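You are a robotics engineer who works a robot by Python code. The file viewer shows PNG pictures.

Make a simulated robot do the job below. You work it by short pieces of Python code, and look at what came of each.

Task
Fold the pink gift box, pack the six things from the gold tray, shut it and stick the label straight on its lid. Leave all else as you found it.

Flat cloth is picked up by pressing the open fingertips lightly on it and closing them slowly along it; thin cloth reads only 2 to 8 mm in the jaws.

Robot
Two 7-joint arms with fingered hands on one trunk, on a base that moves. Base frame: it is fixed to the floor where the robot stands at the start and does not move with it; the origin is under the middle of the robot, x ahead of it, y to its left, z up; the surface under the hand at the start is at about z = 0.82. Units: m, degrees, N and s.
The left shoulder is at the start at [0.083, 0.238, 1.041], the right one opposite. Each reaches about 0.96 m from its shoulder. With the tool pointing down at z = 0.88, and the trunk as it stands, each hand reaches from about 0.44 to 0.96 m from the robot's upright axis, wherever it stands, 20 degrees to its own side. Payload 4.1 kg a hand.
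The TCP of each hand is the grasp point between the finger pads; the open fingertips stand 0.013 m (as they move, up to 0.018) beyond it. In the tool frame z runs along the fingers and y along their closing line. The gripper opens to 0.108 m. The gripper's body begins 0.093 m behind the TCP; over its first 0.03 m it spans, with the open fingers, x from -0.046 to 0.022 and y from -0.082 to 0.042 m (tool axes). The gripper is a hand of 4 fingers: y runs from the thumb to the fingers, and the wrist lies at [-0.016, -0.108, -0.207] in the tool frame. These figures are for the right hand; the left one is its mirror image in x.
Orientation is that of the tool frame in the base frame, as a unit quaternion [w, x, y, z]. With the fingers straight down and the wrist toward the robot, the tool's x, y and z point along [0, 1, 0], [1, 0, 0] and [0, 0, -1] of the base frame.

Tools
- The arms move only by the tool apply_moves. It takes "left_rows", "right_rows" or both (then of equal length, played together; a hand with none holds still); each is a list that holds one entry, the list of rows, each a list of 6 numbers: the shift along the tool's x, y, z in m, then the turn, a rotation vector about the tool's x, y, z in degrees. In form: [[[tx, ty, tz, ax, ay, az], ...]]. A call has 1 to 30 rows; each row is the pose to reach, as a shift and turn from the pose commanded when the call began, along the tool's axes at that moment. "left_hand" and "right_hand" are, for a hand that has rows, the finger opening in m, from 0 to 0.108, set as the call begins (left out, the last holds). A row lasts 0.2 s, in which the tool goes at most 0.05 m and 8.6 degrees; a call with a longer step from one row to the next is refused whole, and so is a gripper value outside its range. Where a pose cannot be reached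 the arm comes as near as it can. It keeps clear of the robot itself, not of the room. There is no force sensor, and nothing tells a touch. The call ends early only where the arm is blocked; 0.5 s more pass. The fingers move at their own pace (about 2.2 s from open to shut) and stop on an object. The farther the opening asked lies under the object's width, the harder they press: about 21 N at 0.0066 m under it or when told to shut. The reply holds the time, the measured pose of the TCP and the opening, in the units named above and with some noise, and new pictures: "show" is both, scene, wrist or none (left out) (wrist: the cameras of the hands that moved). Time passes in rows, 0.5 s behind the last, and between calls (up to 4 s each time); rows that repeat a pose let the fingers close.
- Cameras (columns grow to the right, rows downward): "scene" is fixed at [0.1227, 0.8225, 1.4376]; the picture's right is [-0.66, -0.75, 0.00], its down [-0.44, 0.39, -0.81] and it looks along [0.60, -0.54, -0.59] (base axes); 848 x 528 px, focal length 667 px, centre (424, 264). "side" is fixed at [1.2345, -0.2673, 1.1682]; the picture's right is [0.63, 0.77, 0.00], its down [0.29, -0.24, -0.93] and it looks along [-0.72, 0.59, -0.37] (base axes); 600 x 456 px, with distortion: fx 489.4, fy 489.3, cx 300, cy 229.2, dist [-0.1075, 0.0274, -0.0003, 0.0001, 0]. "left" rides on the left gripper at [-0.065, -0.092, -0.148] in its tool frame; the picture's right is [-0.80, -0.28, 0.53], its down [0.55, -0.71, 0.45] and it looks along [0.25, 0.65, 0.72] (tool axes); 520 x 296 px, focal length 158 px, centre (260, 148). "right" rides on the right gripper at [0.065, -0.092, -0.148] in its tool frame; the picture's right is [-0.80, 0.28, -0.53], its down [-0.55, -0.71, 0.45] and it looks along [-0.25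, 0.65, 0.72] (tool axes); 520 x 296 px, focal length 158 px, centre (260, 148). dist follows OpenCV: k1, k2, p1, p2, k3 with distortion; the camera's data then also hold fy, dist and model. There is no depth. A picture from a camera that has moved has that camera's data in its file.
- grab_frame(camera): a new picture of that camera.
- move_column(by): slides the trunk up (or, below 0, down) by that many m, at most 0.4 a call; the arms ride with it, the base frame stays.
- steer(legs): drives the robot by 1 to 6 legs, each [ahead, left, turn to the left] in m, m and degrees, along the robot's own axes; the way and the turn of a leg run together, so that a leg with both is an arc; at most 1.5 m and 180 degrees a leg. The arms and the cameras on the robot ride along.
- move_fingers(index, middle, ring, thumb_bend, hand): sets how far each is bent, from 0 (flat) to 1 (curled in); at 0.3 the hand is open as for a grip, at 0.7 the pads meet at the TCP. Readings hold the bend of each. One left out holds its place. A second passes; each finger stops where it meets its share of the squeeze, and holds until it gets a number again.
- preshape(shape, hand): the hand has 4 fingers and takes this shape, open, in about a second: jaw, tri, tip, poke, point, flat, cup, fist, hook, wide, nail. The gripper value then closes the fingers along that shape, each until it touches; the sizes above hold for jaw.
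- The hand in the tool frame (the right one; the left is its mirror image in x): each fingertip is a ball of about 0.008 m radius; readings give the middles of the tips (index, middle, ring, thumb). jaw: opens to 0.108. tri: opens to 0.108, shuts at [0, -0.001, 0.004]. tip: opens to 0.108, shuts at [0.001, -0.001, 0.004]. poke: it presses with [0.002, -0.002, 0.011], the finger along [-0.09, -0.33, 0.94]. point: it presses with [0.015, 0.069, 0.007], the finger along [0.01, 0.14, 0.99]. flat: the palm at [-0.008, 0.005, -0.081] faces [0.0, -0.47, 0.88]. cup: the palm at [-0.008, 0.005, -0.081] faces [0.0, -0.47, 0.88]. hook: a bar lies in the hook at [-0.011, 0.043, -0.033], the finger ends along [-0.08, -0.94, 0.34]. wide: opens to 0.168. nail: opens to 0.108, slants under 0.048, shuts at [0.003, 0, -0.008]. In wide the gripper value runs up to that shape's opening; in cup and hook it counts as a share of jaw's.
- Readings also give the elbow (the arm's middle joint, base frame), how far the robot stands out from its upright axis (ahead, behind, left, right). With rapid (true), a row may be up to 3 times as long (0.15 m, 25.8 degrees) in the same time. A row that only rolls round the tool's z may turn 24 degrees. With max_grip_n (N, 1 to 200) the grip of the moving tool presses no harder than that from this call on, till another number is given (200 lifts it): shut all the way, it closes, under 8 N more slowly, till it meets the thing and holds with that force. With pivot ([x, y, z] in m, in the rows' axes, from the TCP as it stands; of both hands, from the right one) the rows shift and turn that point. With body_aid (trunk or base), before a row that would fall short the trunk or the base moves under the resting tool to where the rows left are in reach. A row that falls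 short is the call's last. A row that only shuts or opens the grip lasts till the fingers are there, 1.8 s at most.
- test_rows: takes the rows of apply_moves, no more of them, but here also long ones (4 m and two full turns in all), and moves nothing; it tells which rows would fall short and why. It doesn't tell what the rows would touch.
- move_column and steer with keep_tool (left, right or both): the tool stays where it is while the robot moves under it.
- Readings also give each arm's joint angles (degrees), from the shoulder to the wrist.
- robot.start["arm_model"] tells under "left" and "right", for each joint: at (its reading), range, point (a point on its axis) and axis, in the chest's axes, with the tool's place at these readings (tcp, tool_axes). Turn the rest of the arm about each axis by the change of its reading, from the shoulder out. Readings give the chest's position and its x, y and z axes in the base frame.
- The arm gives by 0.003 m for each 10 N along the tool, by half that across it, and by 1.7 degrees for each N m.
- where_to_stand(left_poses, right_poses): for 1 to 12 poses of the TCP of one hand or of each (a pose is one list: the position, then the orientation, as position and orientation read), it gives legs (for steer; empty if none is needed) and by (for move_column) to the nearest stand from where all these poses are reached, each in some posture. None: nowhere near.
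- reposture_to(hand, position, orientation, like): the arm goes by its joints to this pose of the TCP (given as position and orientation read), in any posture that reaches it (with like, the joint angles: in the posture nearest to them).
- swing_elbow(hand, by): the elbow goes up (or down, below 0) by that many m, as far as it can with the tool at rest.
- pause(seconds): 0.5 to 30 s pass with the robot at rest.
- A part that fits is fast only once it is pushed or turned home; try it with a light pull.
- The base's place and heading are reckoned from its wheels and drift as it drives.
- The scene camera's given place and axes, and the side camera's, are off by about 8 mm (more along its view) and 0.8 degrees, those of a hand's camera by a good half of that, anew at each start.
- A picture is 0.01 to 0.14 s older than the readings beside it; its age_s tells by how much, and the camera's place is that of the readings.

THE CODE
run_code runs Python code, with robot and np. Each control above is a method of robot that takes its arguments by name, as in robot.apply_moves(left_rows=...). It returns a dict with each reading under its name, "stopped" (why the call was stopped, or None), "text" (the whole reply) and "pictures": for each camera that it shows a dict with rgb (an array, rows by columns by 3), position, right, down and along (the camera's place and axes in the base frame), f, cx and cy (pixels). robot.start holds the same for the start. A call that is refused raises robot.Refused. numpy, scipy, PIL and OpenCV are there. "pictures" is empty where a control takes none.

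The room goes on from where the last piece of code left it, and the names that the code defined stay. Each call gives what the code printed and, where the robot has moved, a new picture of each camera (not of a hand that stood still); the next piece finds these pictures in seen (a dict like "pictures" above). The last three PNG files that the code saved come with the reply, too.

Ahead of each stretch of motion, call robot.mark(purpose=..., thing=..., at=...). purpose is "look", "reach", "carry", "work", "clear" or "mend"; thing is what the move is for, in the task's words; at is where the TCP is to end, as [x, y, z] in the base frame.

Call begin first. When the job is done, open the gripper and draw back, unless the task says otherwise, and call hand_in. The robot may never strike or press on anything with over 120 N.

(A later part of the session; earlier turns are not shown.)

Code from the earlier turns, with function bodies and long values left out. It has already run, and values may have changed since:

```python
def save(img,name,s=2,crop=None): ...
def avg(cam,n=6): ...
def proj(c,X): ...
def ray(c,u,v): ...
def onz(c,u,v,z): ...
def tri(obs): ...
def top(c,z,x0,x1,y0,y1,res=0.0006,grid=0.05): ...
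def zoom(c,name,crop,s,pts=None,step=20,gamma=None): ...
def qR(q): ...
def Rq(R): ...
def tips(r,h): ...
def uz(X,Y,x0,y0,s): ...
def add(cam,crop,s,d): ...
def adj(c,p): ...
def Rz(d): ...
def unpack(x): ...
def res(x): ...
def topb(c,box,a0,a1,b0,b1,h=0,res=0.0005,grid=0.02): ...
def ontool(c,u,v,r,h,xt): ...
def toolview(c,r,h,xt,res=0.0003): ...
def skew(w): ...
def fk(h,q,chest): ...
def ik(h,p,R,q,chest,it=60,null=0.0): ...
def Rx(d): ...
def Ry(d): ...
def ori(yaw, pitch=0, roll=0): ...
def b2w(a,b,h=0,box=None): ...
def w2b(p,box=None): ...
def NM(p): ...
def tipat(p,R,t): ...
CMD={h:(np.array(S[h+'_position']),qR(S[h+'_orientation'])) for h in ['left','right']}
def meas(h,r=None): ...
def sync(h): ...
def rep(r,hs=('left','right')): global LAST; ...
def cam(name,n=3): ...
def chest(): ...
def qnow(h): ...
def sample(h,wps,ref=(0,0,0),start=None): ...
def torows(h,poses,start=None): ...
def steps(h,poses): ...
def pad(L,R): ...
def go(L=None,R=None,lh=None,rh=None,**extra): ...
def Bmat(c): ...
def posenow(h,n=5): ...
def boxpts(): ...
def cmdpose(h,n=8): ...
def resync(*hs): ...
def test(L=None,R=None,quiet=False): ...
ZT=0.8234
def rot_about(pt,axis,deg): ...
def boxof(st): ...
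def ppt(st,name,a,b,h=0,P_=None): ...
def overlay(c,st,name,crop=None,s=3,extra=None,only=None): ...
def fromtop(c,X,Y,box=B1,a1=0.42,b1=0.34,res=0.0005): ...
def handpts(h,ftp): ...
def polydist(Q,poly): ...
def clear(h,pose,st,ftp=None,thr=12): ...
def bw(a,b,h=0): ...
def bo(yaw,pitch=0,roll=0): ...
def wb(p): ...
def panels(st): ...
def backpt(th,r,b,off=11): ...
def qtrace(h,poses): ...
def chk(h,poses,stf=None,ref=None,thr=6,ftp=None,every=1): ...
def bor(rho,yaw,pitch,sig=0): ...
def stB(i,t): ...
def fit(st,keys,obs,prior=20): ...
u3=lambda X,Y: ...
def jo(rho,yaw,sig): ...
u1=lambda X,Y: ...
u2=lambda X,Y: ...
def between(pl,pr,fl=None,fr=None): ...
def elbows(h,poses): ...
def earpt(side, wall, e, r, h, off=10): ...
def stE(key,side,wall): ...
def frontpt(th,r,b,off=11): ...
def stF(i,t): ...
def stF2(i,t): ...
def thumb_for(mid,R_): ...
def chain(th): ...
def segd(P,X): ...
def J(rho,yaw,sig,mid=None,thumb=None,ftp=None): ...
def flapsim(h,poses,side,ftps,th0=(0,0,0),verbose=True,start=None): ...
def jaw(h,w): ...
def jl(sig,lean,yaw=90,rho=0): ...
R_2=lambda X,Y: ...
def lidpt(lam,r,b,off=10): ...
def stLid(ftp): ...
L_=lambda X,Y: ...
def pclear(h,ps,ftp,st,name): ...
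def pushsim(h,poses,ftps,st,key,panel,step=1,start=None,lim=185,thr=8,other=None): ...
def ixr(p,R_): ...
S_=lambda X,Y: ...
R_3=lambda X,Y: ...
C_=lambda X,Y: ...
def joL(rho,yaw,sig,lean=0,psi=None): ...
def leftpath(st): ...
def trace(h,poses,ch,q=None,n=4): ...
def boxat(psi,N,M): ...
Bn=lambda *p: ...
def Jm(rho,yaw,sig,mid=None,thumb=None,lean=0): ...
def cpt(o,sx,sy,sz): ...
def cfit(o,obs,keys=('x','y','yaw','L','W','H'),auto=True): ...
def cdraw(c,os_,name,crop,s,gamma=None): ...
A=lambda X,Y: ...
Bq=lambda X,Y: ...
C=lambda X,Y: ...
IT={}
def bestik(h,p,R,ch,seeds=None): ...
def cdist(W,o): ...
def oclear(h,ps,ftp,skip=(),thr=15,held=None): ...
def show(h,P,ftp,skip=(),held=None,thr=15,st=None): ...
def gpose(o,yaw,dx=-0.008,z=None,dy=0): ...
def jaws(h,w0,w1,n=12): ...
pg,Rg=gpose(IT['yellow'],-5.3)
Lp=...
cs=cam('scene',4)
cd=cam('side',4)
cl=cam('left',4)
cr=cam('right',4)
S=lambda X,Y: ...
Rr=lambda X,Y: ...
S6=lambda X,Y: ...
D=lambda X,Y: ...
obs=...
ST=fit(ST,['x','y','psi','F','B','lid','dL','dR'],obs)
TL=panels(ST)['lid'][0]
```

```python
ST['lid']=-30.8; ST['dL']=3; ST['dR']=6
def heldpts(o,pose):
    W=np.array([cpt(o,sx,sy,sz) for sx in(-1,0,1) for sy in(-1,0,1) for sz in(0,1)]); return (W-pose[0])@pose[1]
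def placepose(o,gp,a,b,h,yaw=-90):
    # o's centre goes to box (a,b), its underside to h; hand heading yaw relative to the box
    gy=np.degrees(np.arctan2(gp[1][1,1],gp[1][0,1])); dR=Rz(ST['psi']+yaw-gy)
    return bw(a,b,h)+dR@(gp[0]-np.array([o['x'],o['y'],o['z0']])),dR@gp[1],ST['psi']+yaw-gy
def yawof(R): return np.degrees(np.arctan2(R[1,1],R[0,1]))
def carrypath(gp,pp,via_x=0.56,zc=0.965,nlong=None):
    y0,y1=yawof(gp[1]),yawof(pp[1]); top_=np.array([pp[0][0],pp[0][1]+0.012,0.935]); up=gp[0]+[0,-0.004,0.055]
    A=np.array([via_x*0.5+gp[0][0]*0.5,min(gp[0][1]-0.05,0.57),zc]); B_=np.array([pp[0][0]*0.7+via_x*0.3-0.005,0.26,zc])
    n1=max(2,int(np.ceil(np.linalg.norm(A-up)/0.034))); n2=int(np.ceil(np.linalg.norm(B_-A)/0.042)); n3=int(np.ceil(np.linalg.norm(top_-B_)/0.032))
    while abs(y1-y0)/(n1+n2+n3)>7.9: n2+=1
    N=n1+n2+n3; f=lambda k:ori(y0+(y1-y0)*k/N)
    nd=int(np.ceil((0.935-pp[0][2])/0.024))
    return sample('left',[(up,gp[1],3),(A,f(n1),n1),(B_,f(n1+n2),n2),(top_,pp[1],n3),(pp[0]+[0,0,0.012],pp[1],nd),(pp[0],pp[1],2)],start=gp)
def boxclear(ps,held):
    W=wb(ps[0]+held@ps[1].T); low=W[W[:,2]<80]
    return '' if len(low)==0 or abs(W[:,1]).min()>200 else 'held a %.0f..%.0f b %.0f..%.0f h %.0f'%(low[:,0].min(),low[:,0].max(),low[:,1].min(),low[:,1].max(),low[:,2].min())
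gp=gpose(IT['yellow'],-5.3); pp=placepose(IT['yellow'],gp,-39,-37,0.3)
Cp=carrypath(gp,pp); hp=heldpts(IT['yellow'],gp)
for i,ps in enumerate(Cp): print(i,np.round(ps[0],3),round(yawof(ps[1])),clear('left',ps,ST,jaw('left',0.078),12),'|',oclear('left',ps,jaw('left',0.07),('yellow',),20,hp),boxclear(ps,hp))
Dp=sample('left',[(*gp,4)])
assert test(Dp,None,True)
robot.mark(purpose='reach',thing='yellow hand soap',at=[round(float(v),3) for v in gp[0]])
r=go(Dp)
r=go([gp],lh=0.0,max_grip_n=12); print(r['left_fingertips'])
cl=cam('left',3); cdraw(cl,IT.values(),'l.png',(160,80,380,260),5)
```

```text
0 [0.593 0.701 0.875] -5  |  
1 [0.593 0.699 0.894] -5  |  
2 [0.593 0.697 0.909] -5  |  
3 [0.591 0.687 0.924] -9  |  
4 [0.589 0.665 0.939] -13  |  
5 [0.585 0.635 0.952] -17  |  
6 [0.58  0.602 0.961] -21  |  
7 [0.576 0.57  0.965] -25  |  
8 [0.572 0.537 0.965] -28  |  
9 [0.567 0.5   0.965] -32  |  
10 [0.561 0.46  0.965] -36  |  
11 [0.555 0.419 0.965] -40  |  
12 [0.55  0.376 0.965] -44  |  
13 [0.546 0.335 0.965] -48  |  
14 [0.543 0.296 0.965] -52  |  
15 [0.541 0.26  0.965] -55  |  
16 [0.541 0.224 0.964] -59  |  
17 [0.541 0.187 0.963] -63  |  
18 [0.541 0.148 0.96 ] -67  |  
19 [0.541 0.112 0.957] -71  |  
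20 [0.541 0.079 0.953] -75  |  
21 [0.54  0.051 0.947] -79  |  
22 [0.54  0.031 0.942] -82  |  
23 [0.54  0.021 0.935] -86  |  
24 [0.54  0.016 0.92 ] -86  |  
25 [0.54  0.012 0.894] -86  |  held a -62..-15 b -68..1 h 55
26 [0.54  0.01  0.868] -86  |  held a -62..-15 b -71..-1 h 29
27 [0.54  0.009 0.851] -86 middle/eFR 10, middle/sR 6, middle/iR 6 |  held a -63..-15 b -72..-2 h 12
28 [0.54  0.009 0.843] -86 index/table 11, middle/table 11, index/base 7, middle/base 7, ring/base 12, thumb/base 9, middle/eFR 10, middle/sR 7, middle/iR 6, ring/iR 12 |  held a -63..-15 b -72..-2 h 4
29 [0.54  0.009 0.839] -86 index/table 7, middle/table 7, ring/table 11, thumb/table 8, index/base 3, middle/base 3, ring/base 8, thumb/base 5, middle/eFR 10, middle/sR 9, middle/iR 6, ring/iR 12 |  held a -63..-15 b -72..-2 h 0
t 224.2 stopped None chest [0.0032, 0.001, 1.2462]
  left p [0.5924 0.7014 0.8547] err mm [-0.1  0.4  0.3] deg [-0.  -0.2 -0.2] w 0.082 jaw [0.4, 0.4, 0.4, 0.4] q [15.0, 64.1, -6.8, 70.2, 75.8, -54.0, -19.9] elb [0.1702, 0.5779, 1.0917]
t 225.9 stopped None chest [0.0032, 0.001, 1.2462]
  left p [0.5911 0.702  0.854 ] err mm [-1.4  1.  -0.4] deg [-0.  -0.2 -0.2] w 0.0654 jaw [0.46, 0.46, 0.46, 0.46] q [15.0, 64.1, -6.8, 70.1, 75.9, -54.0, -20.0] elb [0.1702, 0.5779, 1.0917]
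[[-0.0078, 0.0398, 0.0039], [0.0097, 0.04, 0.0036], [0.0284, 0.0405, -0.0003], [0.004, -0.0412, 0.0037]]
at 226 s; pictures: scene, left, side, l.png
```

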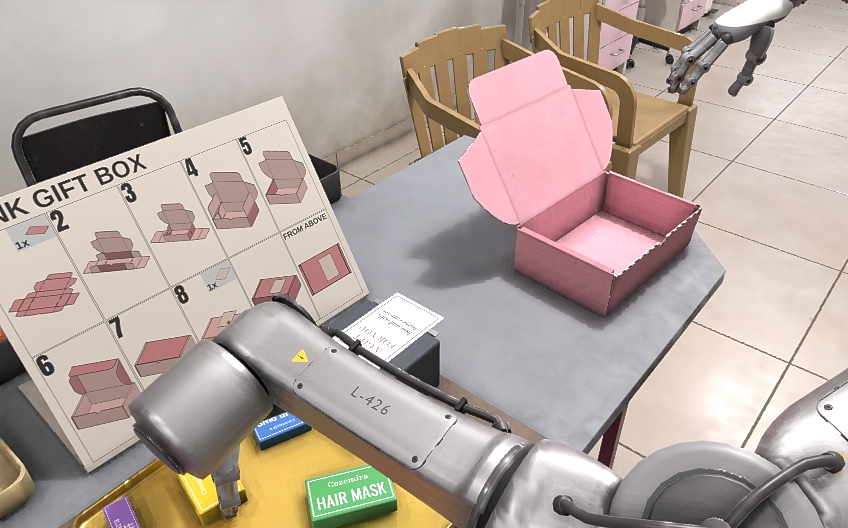

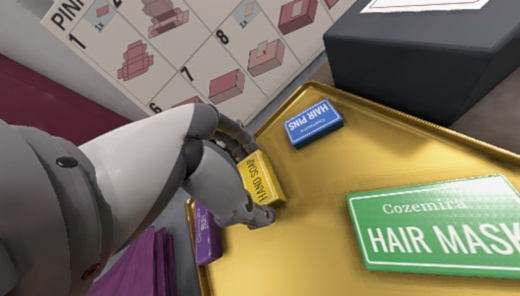

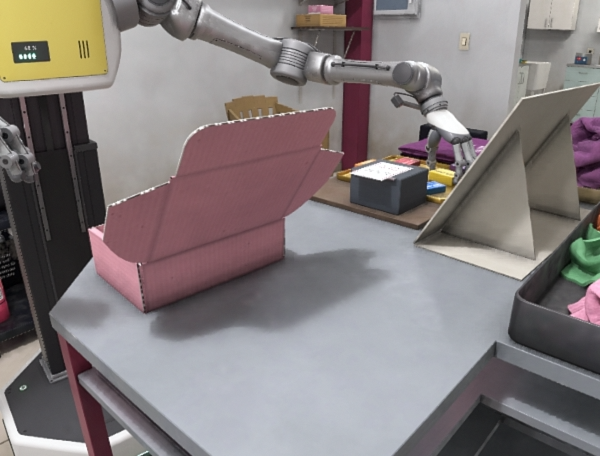

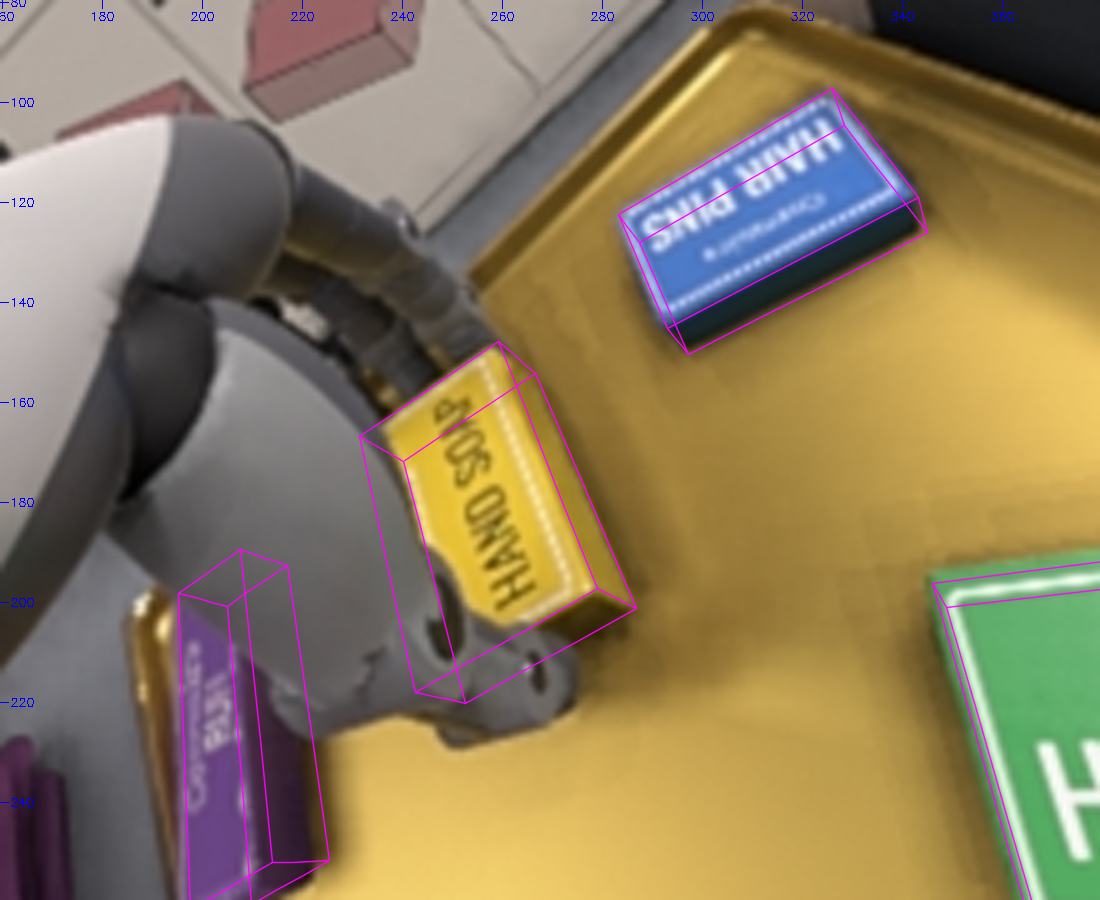

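```python
cl_y=cl
assert test(Cp,None,True)
robot.mark(purpose='carry',thing='yellow hand soap',at=[round(float(v),3) for v in pp[0]])
r=go(Cp)
def placed(n,a,b,h,dyaw):
    p=bw(a,b,h); IT[n]=dict(IT[n],x=p[0],y=p[1],z0=p[2],yaw=IT[n]['yaw']+dyaw)
placed('yellow',-39,-37,0,pp[2])
cl=cam('left',3); cs=cam('scene',4); cd=cam('side',8); cr=cam('right',3)
cdraw(cl,[IT['yellow']],'l.png',(160,80,380,260),5); cdraw(cd,[IT[k] for k in('red','orange','purple')],'d.png',(330,140,480,200),9); cdraw(cr,[IT['yellow']],'r.png',(140,0,340,160),6)
```

```text
t 232.4 stopped None chest [0.0046, -0.0011, 1.2466]
  left p [0.5409 0.0073 0.8416] err mm [ 0.5 -1.7  2.4] deg [-0.1 -0.   0.3] w 0.0646 jaw [0.46, 0.46, 0.46, 0.46] q [38.5, 30.5, -49.7, 109.1, 62.9, -69.2, -20.1] elb [0.3377, 0.3844, 1.002]
at 232 s; pictures: scene, left, side, l.png, d.png, r.png
```

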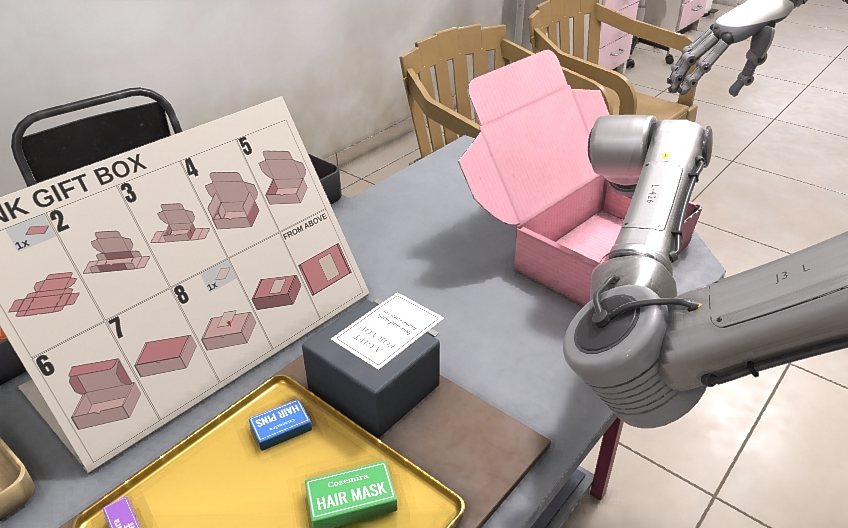

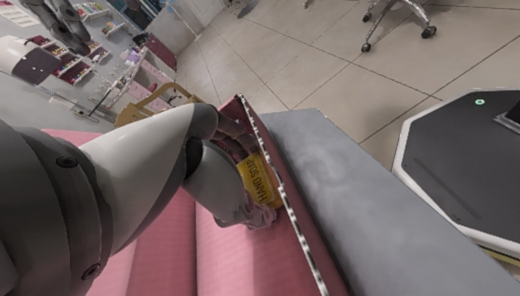

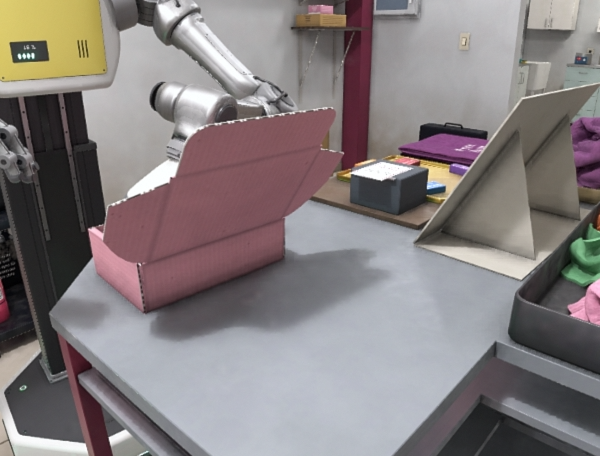

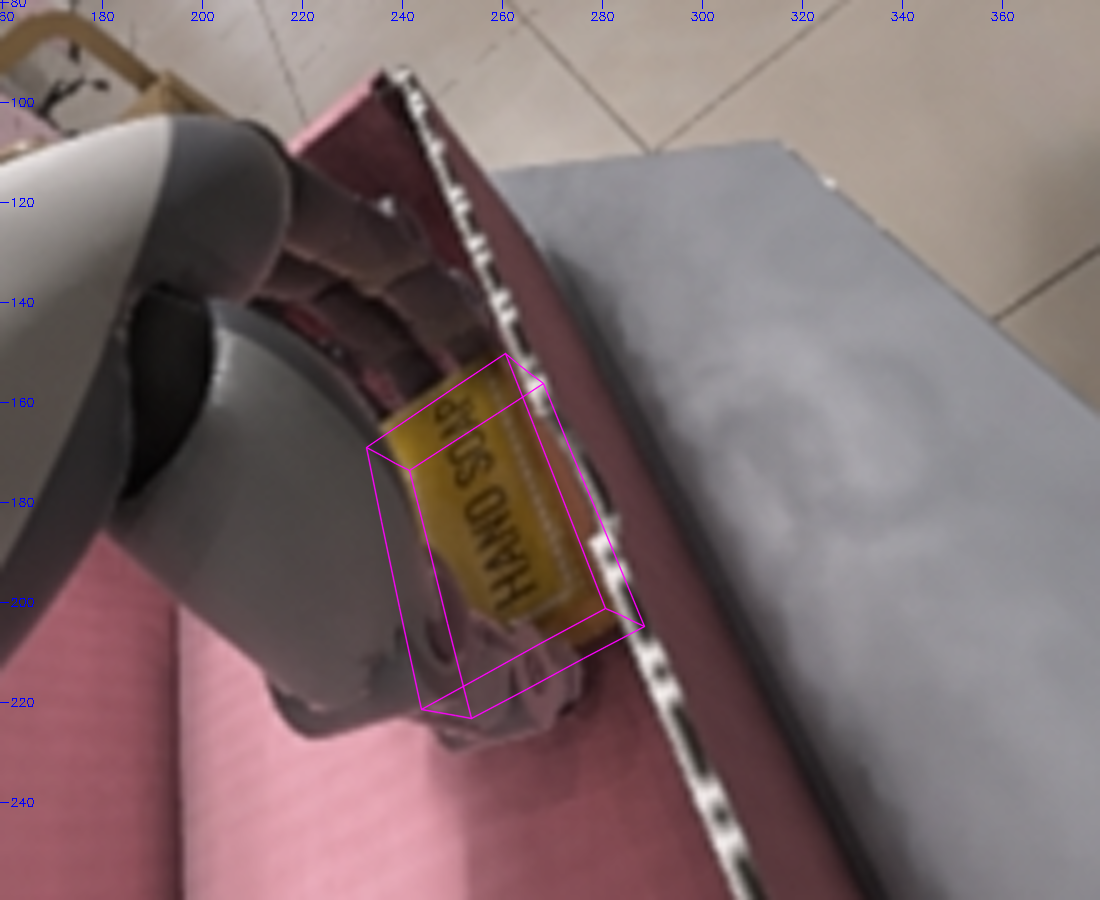

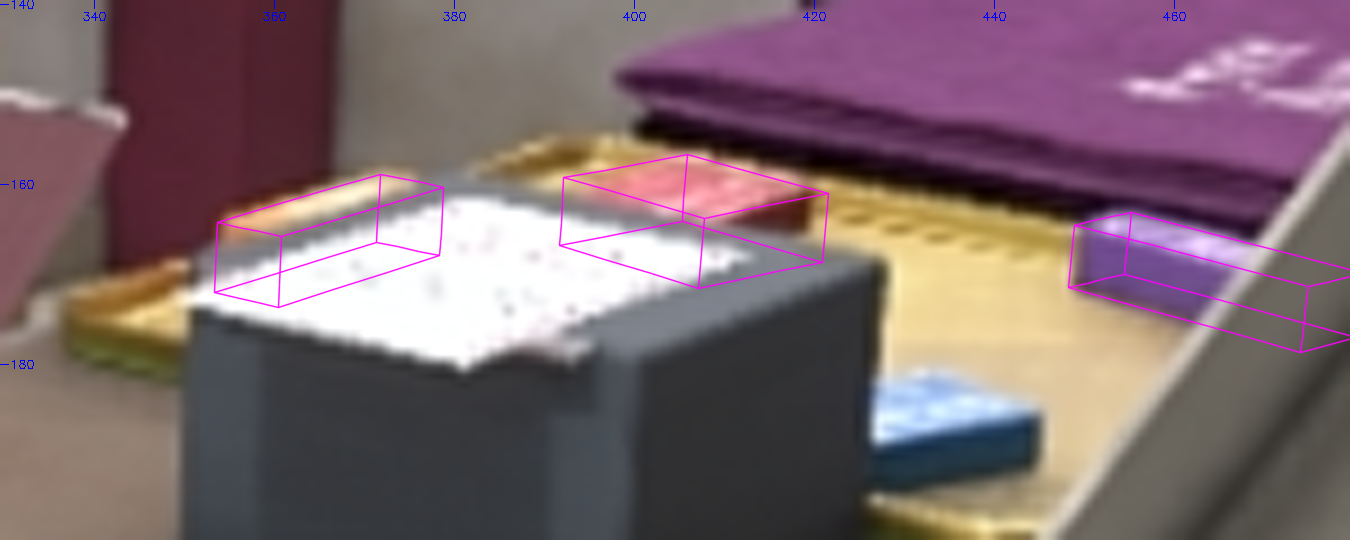

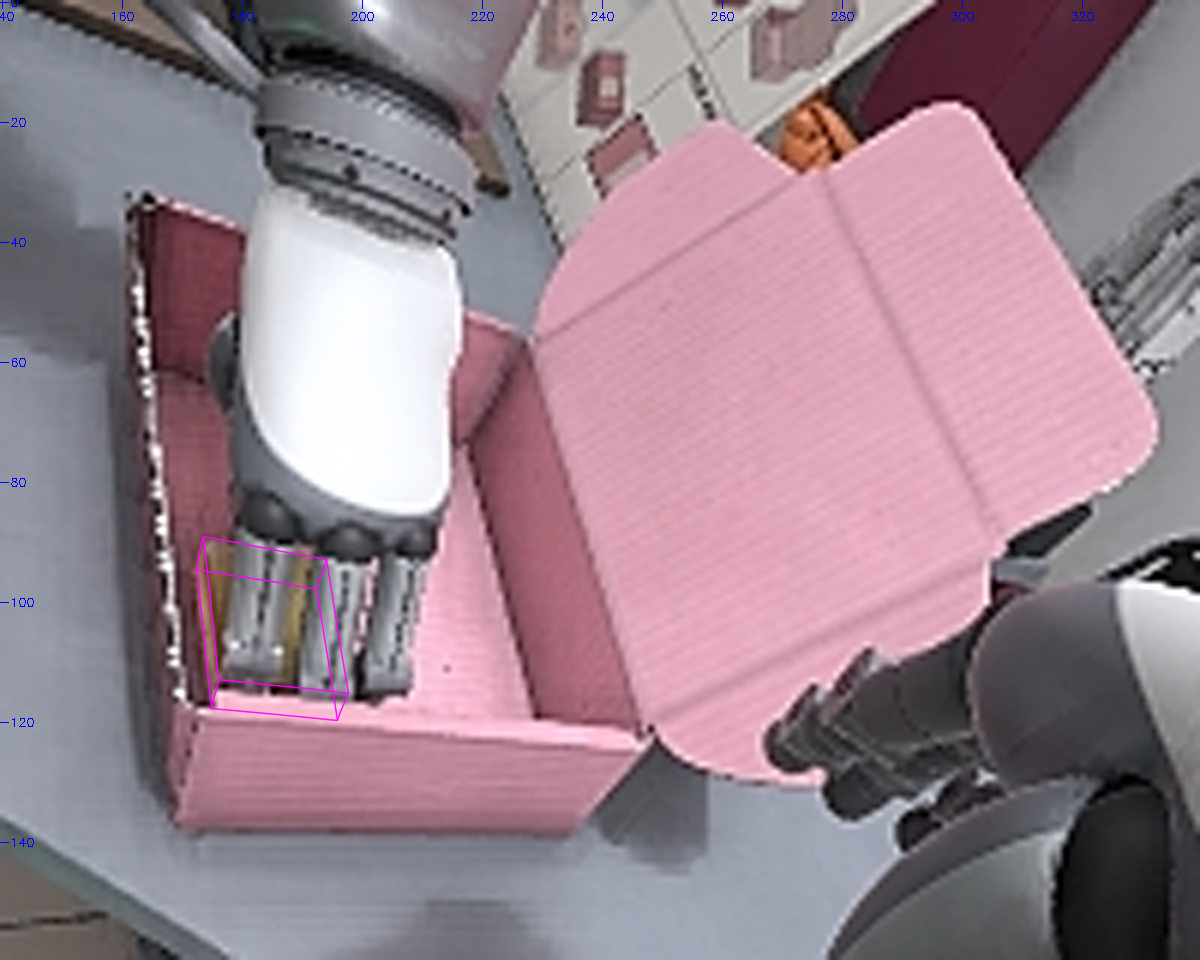

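```python
for k in ('blue','green','purple','red','orange'): IT[k]['z0']=0.8375; IT[k]['H']+=1
def backpath(hp_,Rh,zc=0.965,wait=2):
    p0,R0=CMD['left']; y0,y1=yawof(R0),yawof(Rh); top_=np.array([p0[0],p0[1]+0.006,0.925])
    B_=np.array([p0[0]*0.7+0.55*0.3-0.005,0.26,zc]); A=np.array([0.55*0.4+hp_[0]*0.6,min(hp_[1]-0.045,0.57),zc])
    n0=max(2,int(np.ceil((0.925-p0[2])/0.03))); n1=int(np.ceil(np.linalg.norm(B_-top_)/0.036)); n2=int(np.ceil(np.linalg.norm(A-B_)/0.043)); n3=max(3,int(np.ceil(np.linalg.norm(hp_-A)/0.03)))
    while abs(y1-y0)/(n1+n2+n3)>7.9: n2+=1
    N=n1+n2+n3; f=lambda k:ori(y0+(y1-y0)*k/N)
    return sample('left',[(p0+[0,0,0.003],R0,wait),(top_,R0,n0),(B_,f(n1),n1),(A,f(n1+n2),n2),(hp_,Rh,n3)])
IT['red'].update(x=0.447,y=0.742,H=16)
Lp=backpath(np.array([0.447,0.735,0.915]),ori(-5))
show('left',Lp[::2],jaw('left',0.078),skip=('yellow',))
assert test(Lp,None,True)
robot.mark(purpose='reach',thing='red thing on the tray',at=[0.447,0.735,0.853])
r=go(Lp,lh=0.078)
cl=cam('left',5); cs=cam('scene',4); cd=cam('side',8)
cdraw(cl,[IT[k] for k in('red','orange','purple','green','blue')],'l.png',(170,90,520,296),4); cdraw(cs,[IT['yellow']],'s.png',(500,160,710,325),5)
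```

```text
0 [0.54  0.009 0.84 ] index/table 8, middle/table 7, ring/table 12, thumb/table 9, index/base 4, middle/base 4, ring/base 9, thumb/base 6, index/F 13, middle/eFR 10, middle/oR 13, middle/sR 9, ring/sR 14, middle/iR 6, ring/iR 12 |  | [ 41  33 -54 109  65 -65 -19   0  35]
1 [0.54  0.01  0.863] middle/eFR 15, middle/sR 10, middle/iR 10 |  | [ 45  36 -56 111  68 -64 -16   0  33]
2 [0.54  0.015 0.925]  |  | [ 51  40 -56 116  73 -65 -11   0  28]
3 [0.54  0.052 0.944]  |  | [ 50  47 -55 121  71 -62  -3   0  23]
4 [0.54  0.13  0.957]  |  | [ 47  59 -52 126  73 -59   0   0  18]
5 [0.539 0.22  0.964]  |  | [ 41  71 -47 127  78 -54  -2   0  17]
6 [0.536 0.298 0.965]  |  | [ 34  80 -43 126  82 -48  -4   0  18]
7 [0.526 0.379 0.965]  |  | [ 26  89 -39 124  89 -41  -9   0  20]
8 [0.511 0.46  0.965]  |  | [ 17  98 -35 119  99 -34 -16   0  25]
9 [0.495 0.536 0.965]  |  | [  8 104 -30 112 112 -30 -25   0  32]
10 [0.482 0.601 0.963]  |  | [  0 106 -26 105 123 -27 -33   0  39]
11 [0.468 0.659 0.949]  |  | [ -9 105 -20  97 128 -27 -36   0  36]
12 [0.454 0.711 0.927]  |  | [-18  99 -10  90 120 -29 -30   0  44]
t 238.9 stopped None chest [0.0023, 0.0012, 1.2491]
  left p [0.448  0.7351 0.9141] err mm [ 1.   0.1 -0.9] deg [-0.2 -0.2  0.1] w 0.0786 jaw [0.41, 0.41, 0.41, 0.41] q [-16.7, 71.5, 18.2, 89.7, 84.5, -55.6, -19.3] elb [0.0327, 0.603, 1.1371]
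at 239 s; pictures: scene, left, side, l.png, s.png
```

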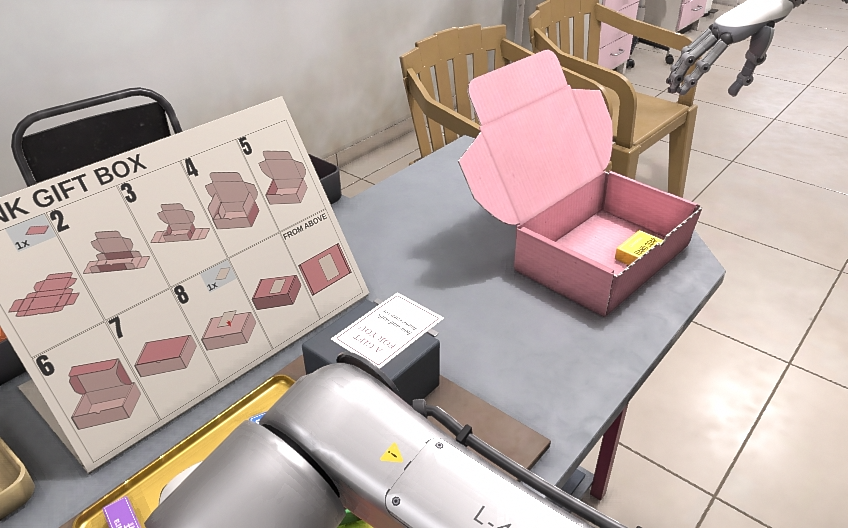

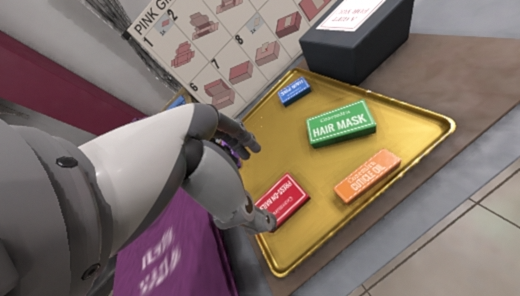

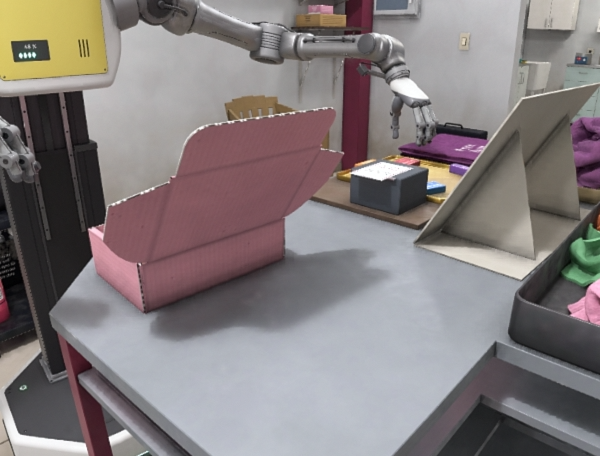

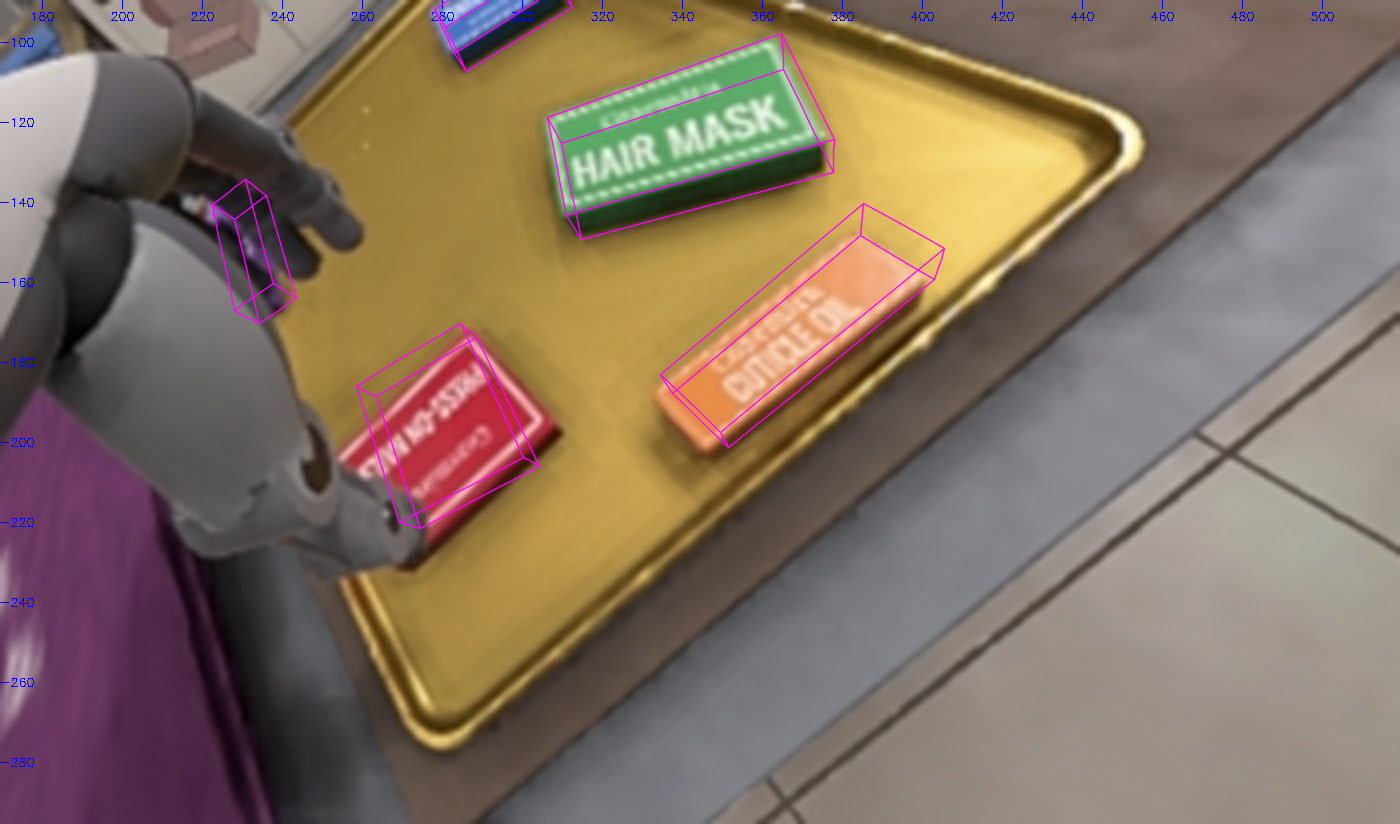

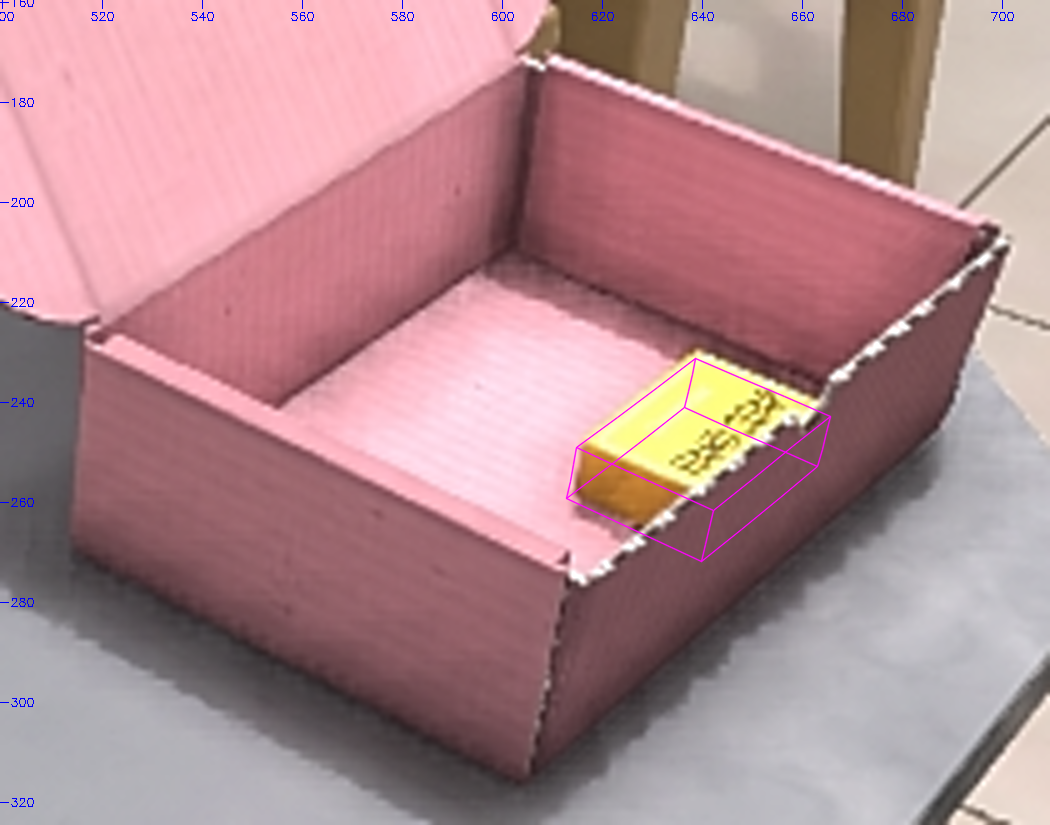

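```python
cl_r=cl
zoom(cl,'a.png',(240,160,320,240),14,step=10); zoom(cl,'b.png',(325,135,415,215),13,step=10); zoom(cd,'d.png',(345,148,425,178),16,step=5)
```

```text
at 239 s; pictures: a.png, b.png, d.png
```

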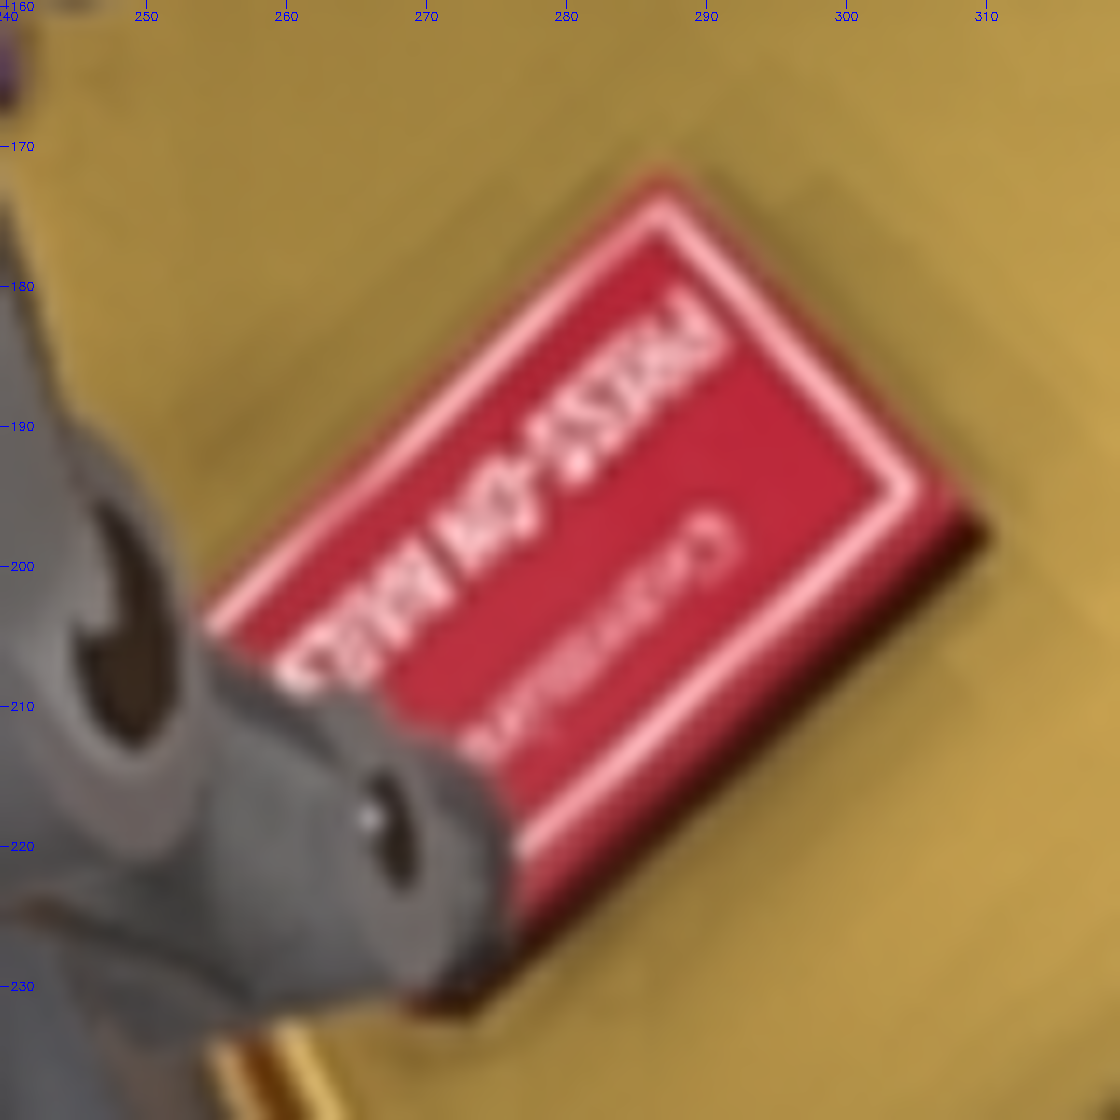

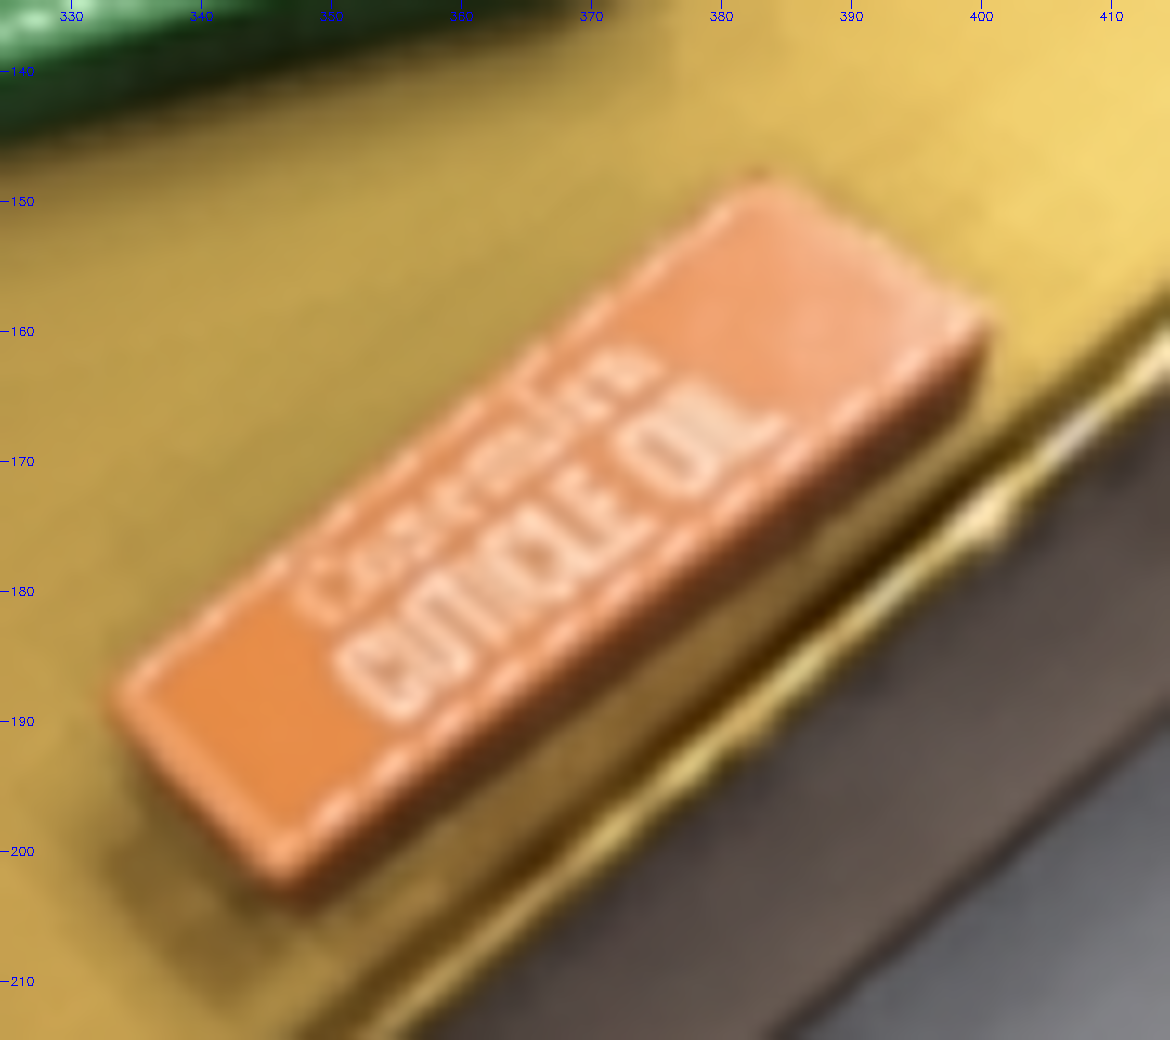

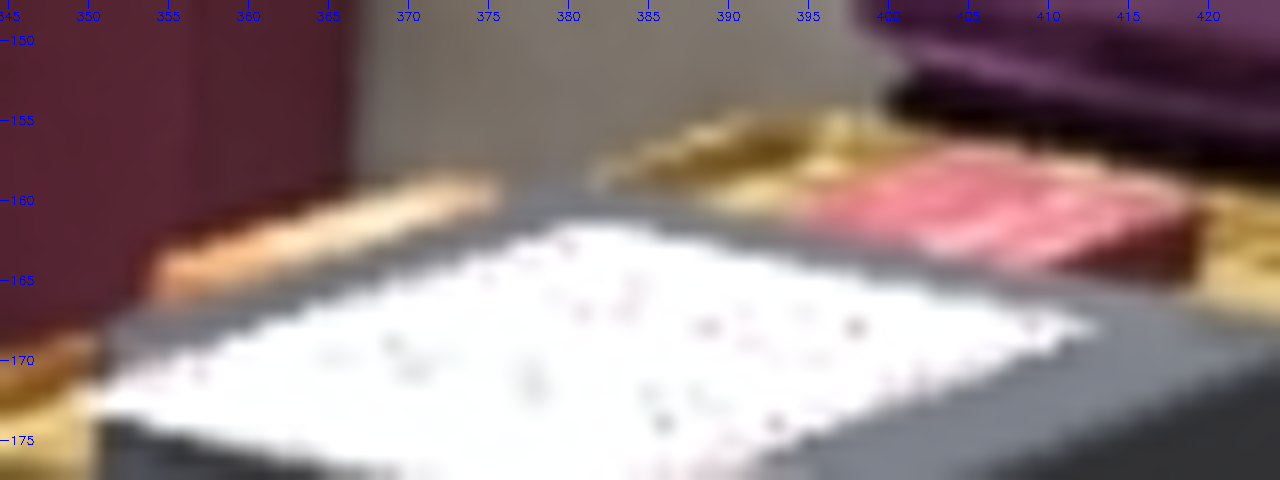

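```python
A=lambda X,Y:np.array(uz(X,Y,240,160,14)); Bq=lambda X,Y:np.array(uz(X,Y,325,135,13)); D=lambda X,Y:np.array(uz(X,Y,345,148,16))
IT['red']=cfit(dict(IT['red'],yaw=105,L=70,W=45),[(cl,(-1,-1,1),A(660,165)),(cl,(-1,1,1),A(958,490)),(cl,(-1,1,0),A(995,535)),(cl,(1,1,0),A(465,1025)),(cd,(1,1,1),D(955,143)),(cd,(1,-1,1),D(1197,200))])
IT['orange']=cfit(IT['orange'],[(cl,(-1,-1,1),Bq(765,170)),(cl,(-1,1,1),Bq(999,315)),(cl,(1,1,1),Bq(285,897)),(cl,(1,-1,1),Bq(101,700)),(cl,(-1,1,0),Bq(968,418)),(cd,(-1,1,1),D(155,255)),(cd,(1,1,1),D(430,178))])
print('rim',[np.round(onz(cl,*uz(X,Y,170,90,4),0.847),3) for X,Y in [(1000,270),(800,452),(640,580),(345,585),(400,715)]])
cdraw(cl,[IT[k] for k in('red','orange')],'l.png',(230,130,430,280),6)
```

```text
{'x': 0.4395, 'y': 0.7456, 'z0': 0.8375, 'yaw': 99.9189, 'L': 73.828, 'W': 47.0138, 'H': 13.7874} res [ 0.1  0.5 -0.1  0.3  0.3 -0.5  0.5 -0.   0.4  0.2  0.9 -0.6]
{'x': 0.4037, 'y': 0.6374, 'z0': 0.8375, 'yaw': 96.4226, 'L': 73.6834, 'W': 20.7421, 'H': 21.2732} res [-0.6  0.   0.3  0.3  0.1 -0.5  0.3  0.5  0.5 -0.3  0.7 -0.1  1.1 -0.3]
rim [array([0.393, 0.582, 0.847]), array([0.38 , 0.653, 0.847]), array([0.374, 0.709, 0.847]), array([0.416, 0.801, 0.847]), array([0.374, 0.796, 0.847])]
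at 239 s; pictures: l.png
```

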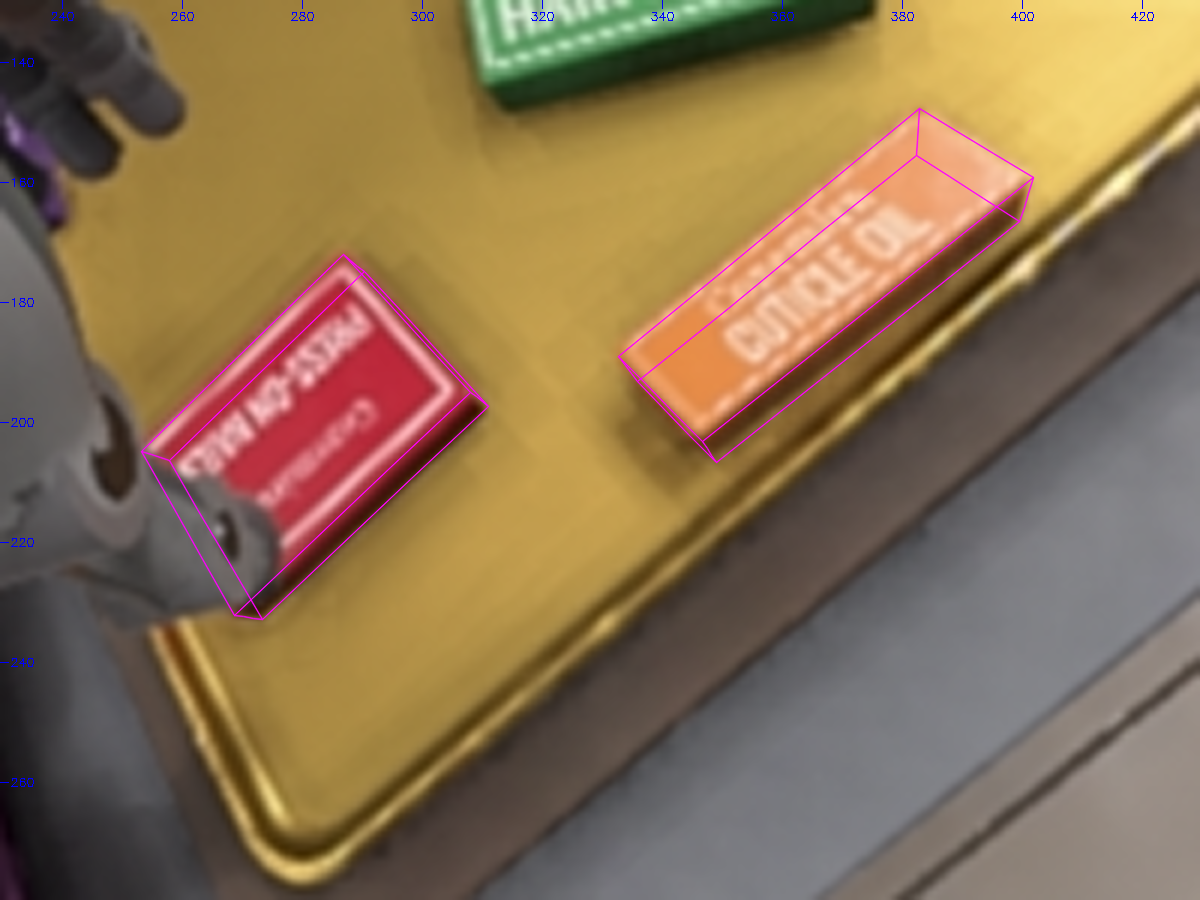

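```python
def plancarry(n,gp,a,b,h,wrel,yaw=-90,verbose=True):
    pp=placepose(IT[n],gp,a,b,h,yaw); Cp=carrypath(gp,pp); hp=heldpts(IT[n],gp)
    for i,ps in enumerate(Cp):
        t1=clear('left',ps,ST,jaw('left',wrel),9); t2=oclear('left',ps,jaw('left',wrel),(n,),12,hp)
        if verbose and (t1 or t2 or i>=len(Cp)-4): print(i,np.round(ps[0],3),round(yawof(ps[1])),t1,'|',t2,boxclear(ps,hp))
    return pp,Cp
IT['yellow']['y']-=0.002
gp=gpose(IT['red'],IT['red']['yaw']-90,dx=-0.006,z=0.851)
pp,Cp=plancarry('red',gp,35,55,0.3,0.055)
Dp=sample('left',[(gp[0]+[0,0,0.022],gp[1],3),(*gp,2)])
assert test(Dp,None,True)
robot.mark(purpose='reach',thing='red press-on nails',at=[round(float(v),3) for v in gp[0]])
r=go(Dp,lh=0.062)
r=go([gp],lh=0.0); print(r['left_fingertips'])
cl=cam('left',3); cdraw(cl,[IT['red']],'l.png',(160,80,380,260),5)
```

```text
25 [0.61  0.106 0.862] -86 thumb/sL 8, thumb/iL 8 |  held a -2..72 b 32..79 h 25
26 [0.61  0.106 0.849] -86 thumb/sL 5, thumb/iL 5 |  held a -2..72 b 31..79 h 12
27 [0.61  0.106 0.842] -86 index/base 6, middle/base 6, thumb/base 7, thumb/eBL 7, thumb/sL 3, thumb/iL 3 |  held a -2..72 b 31..79 h 5
28 [0.61  0.106 0.837] -86 index/table 5, middle/table 4, thumb/table 6, index/base 1, middle/base 1, ring/base 6, thumb/base 3, thumb/eBL 7, thumb/sL 3, thumb/iL 3 |  held a -2..72 b 31..79 h 0
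t 240.3 stopped None chest [0.0022, 0.0008, 1.2491]
  left p [0.4402 0.7391 0.8509] err mm [-0.3 -0.6 -0.1] deg [-0.1 -0.2 -0.1] w 0.0613 jaw [0.47, 0.47, 0.47, 0.48] q [-17.0, 65.3, 12.3, 90.7, 66.8, -48.0, 0.4] elb [0.0179, 0.5898, 1.0973]
t 241.8 stopped None chest [0.0021, 0.0008, 1.2491]
  left p [0.4403 0.739  0.8509] err mm [-0.2 -0.7 -0.1] deg [-0.1 -0.2 -0.1] w 0.0447 jaw [0.54, 0.54, 0.54, 0.54] q [-17.0, 65.3, 12.3, 90.7, 66.8, -48.0, 0.4] elb [0.0179, 0.5898, 1.0973]
[[-0.0085, 0.0289, 0.0041], [0.0096, 0.0301, 0.0034], [0.028, 0.0296, 0.0005], [0.0027, -0.0323, 0.0034]]
at 242 s; pictures: scene, left, side, l.png
```

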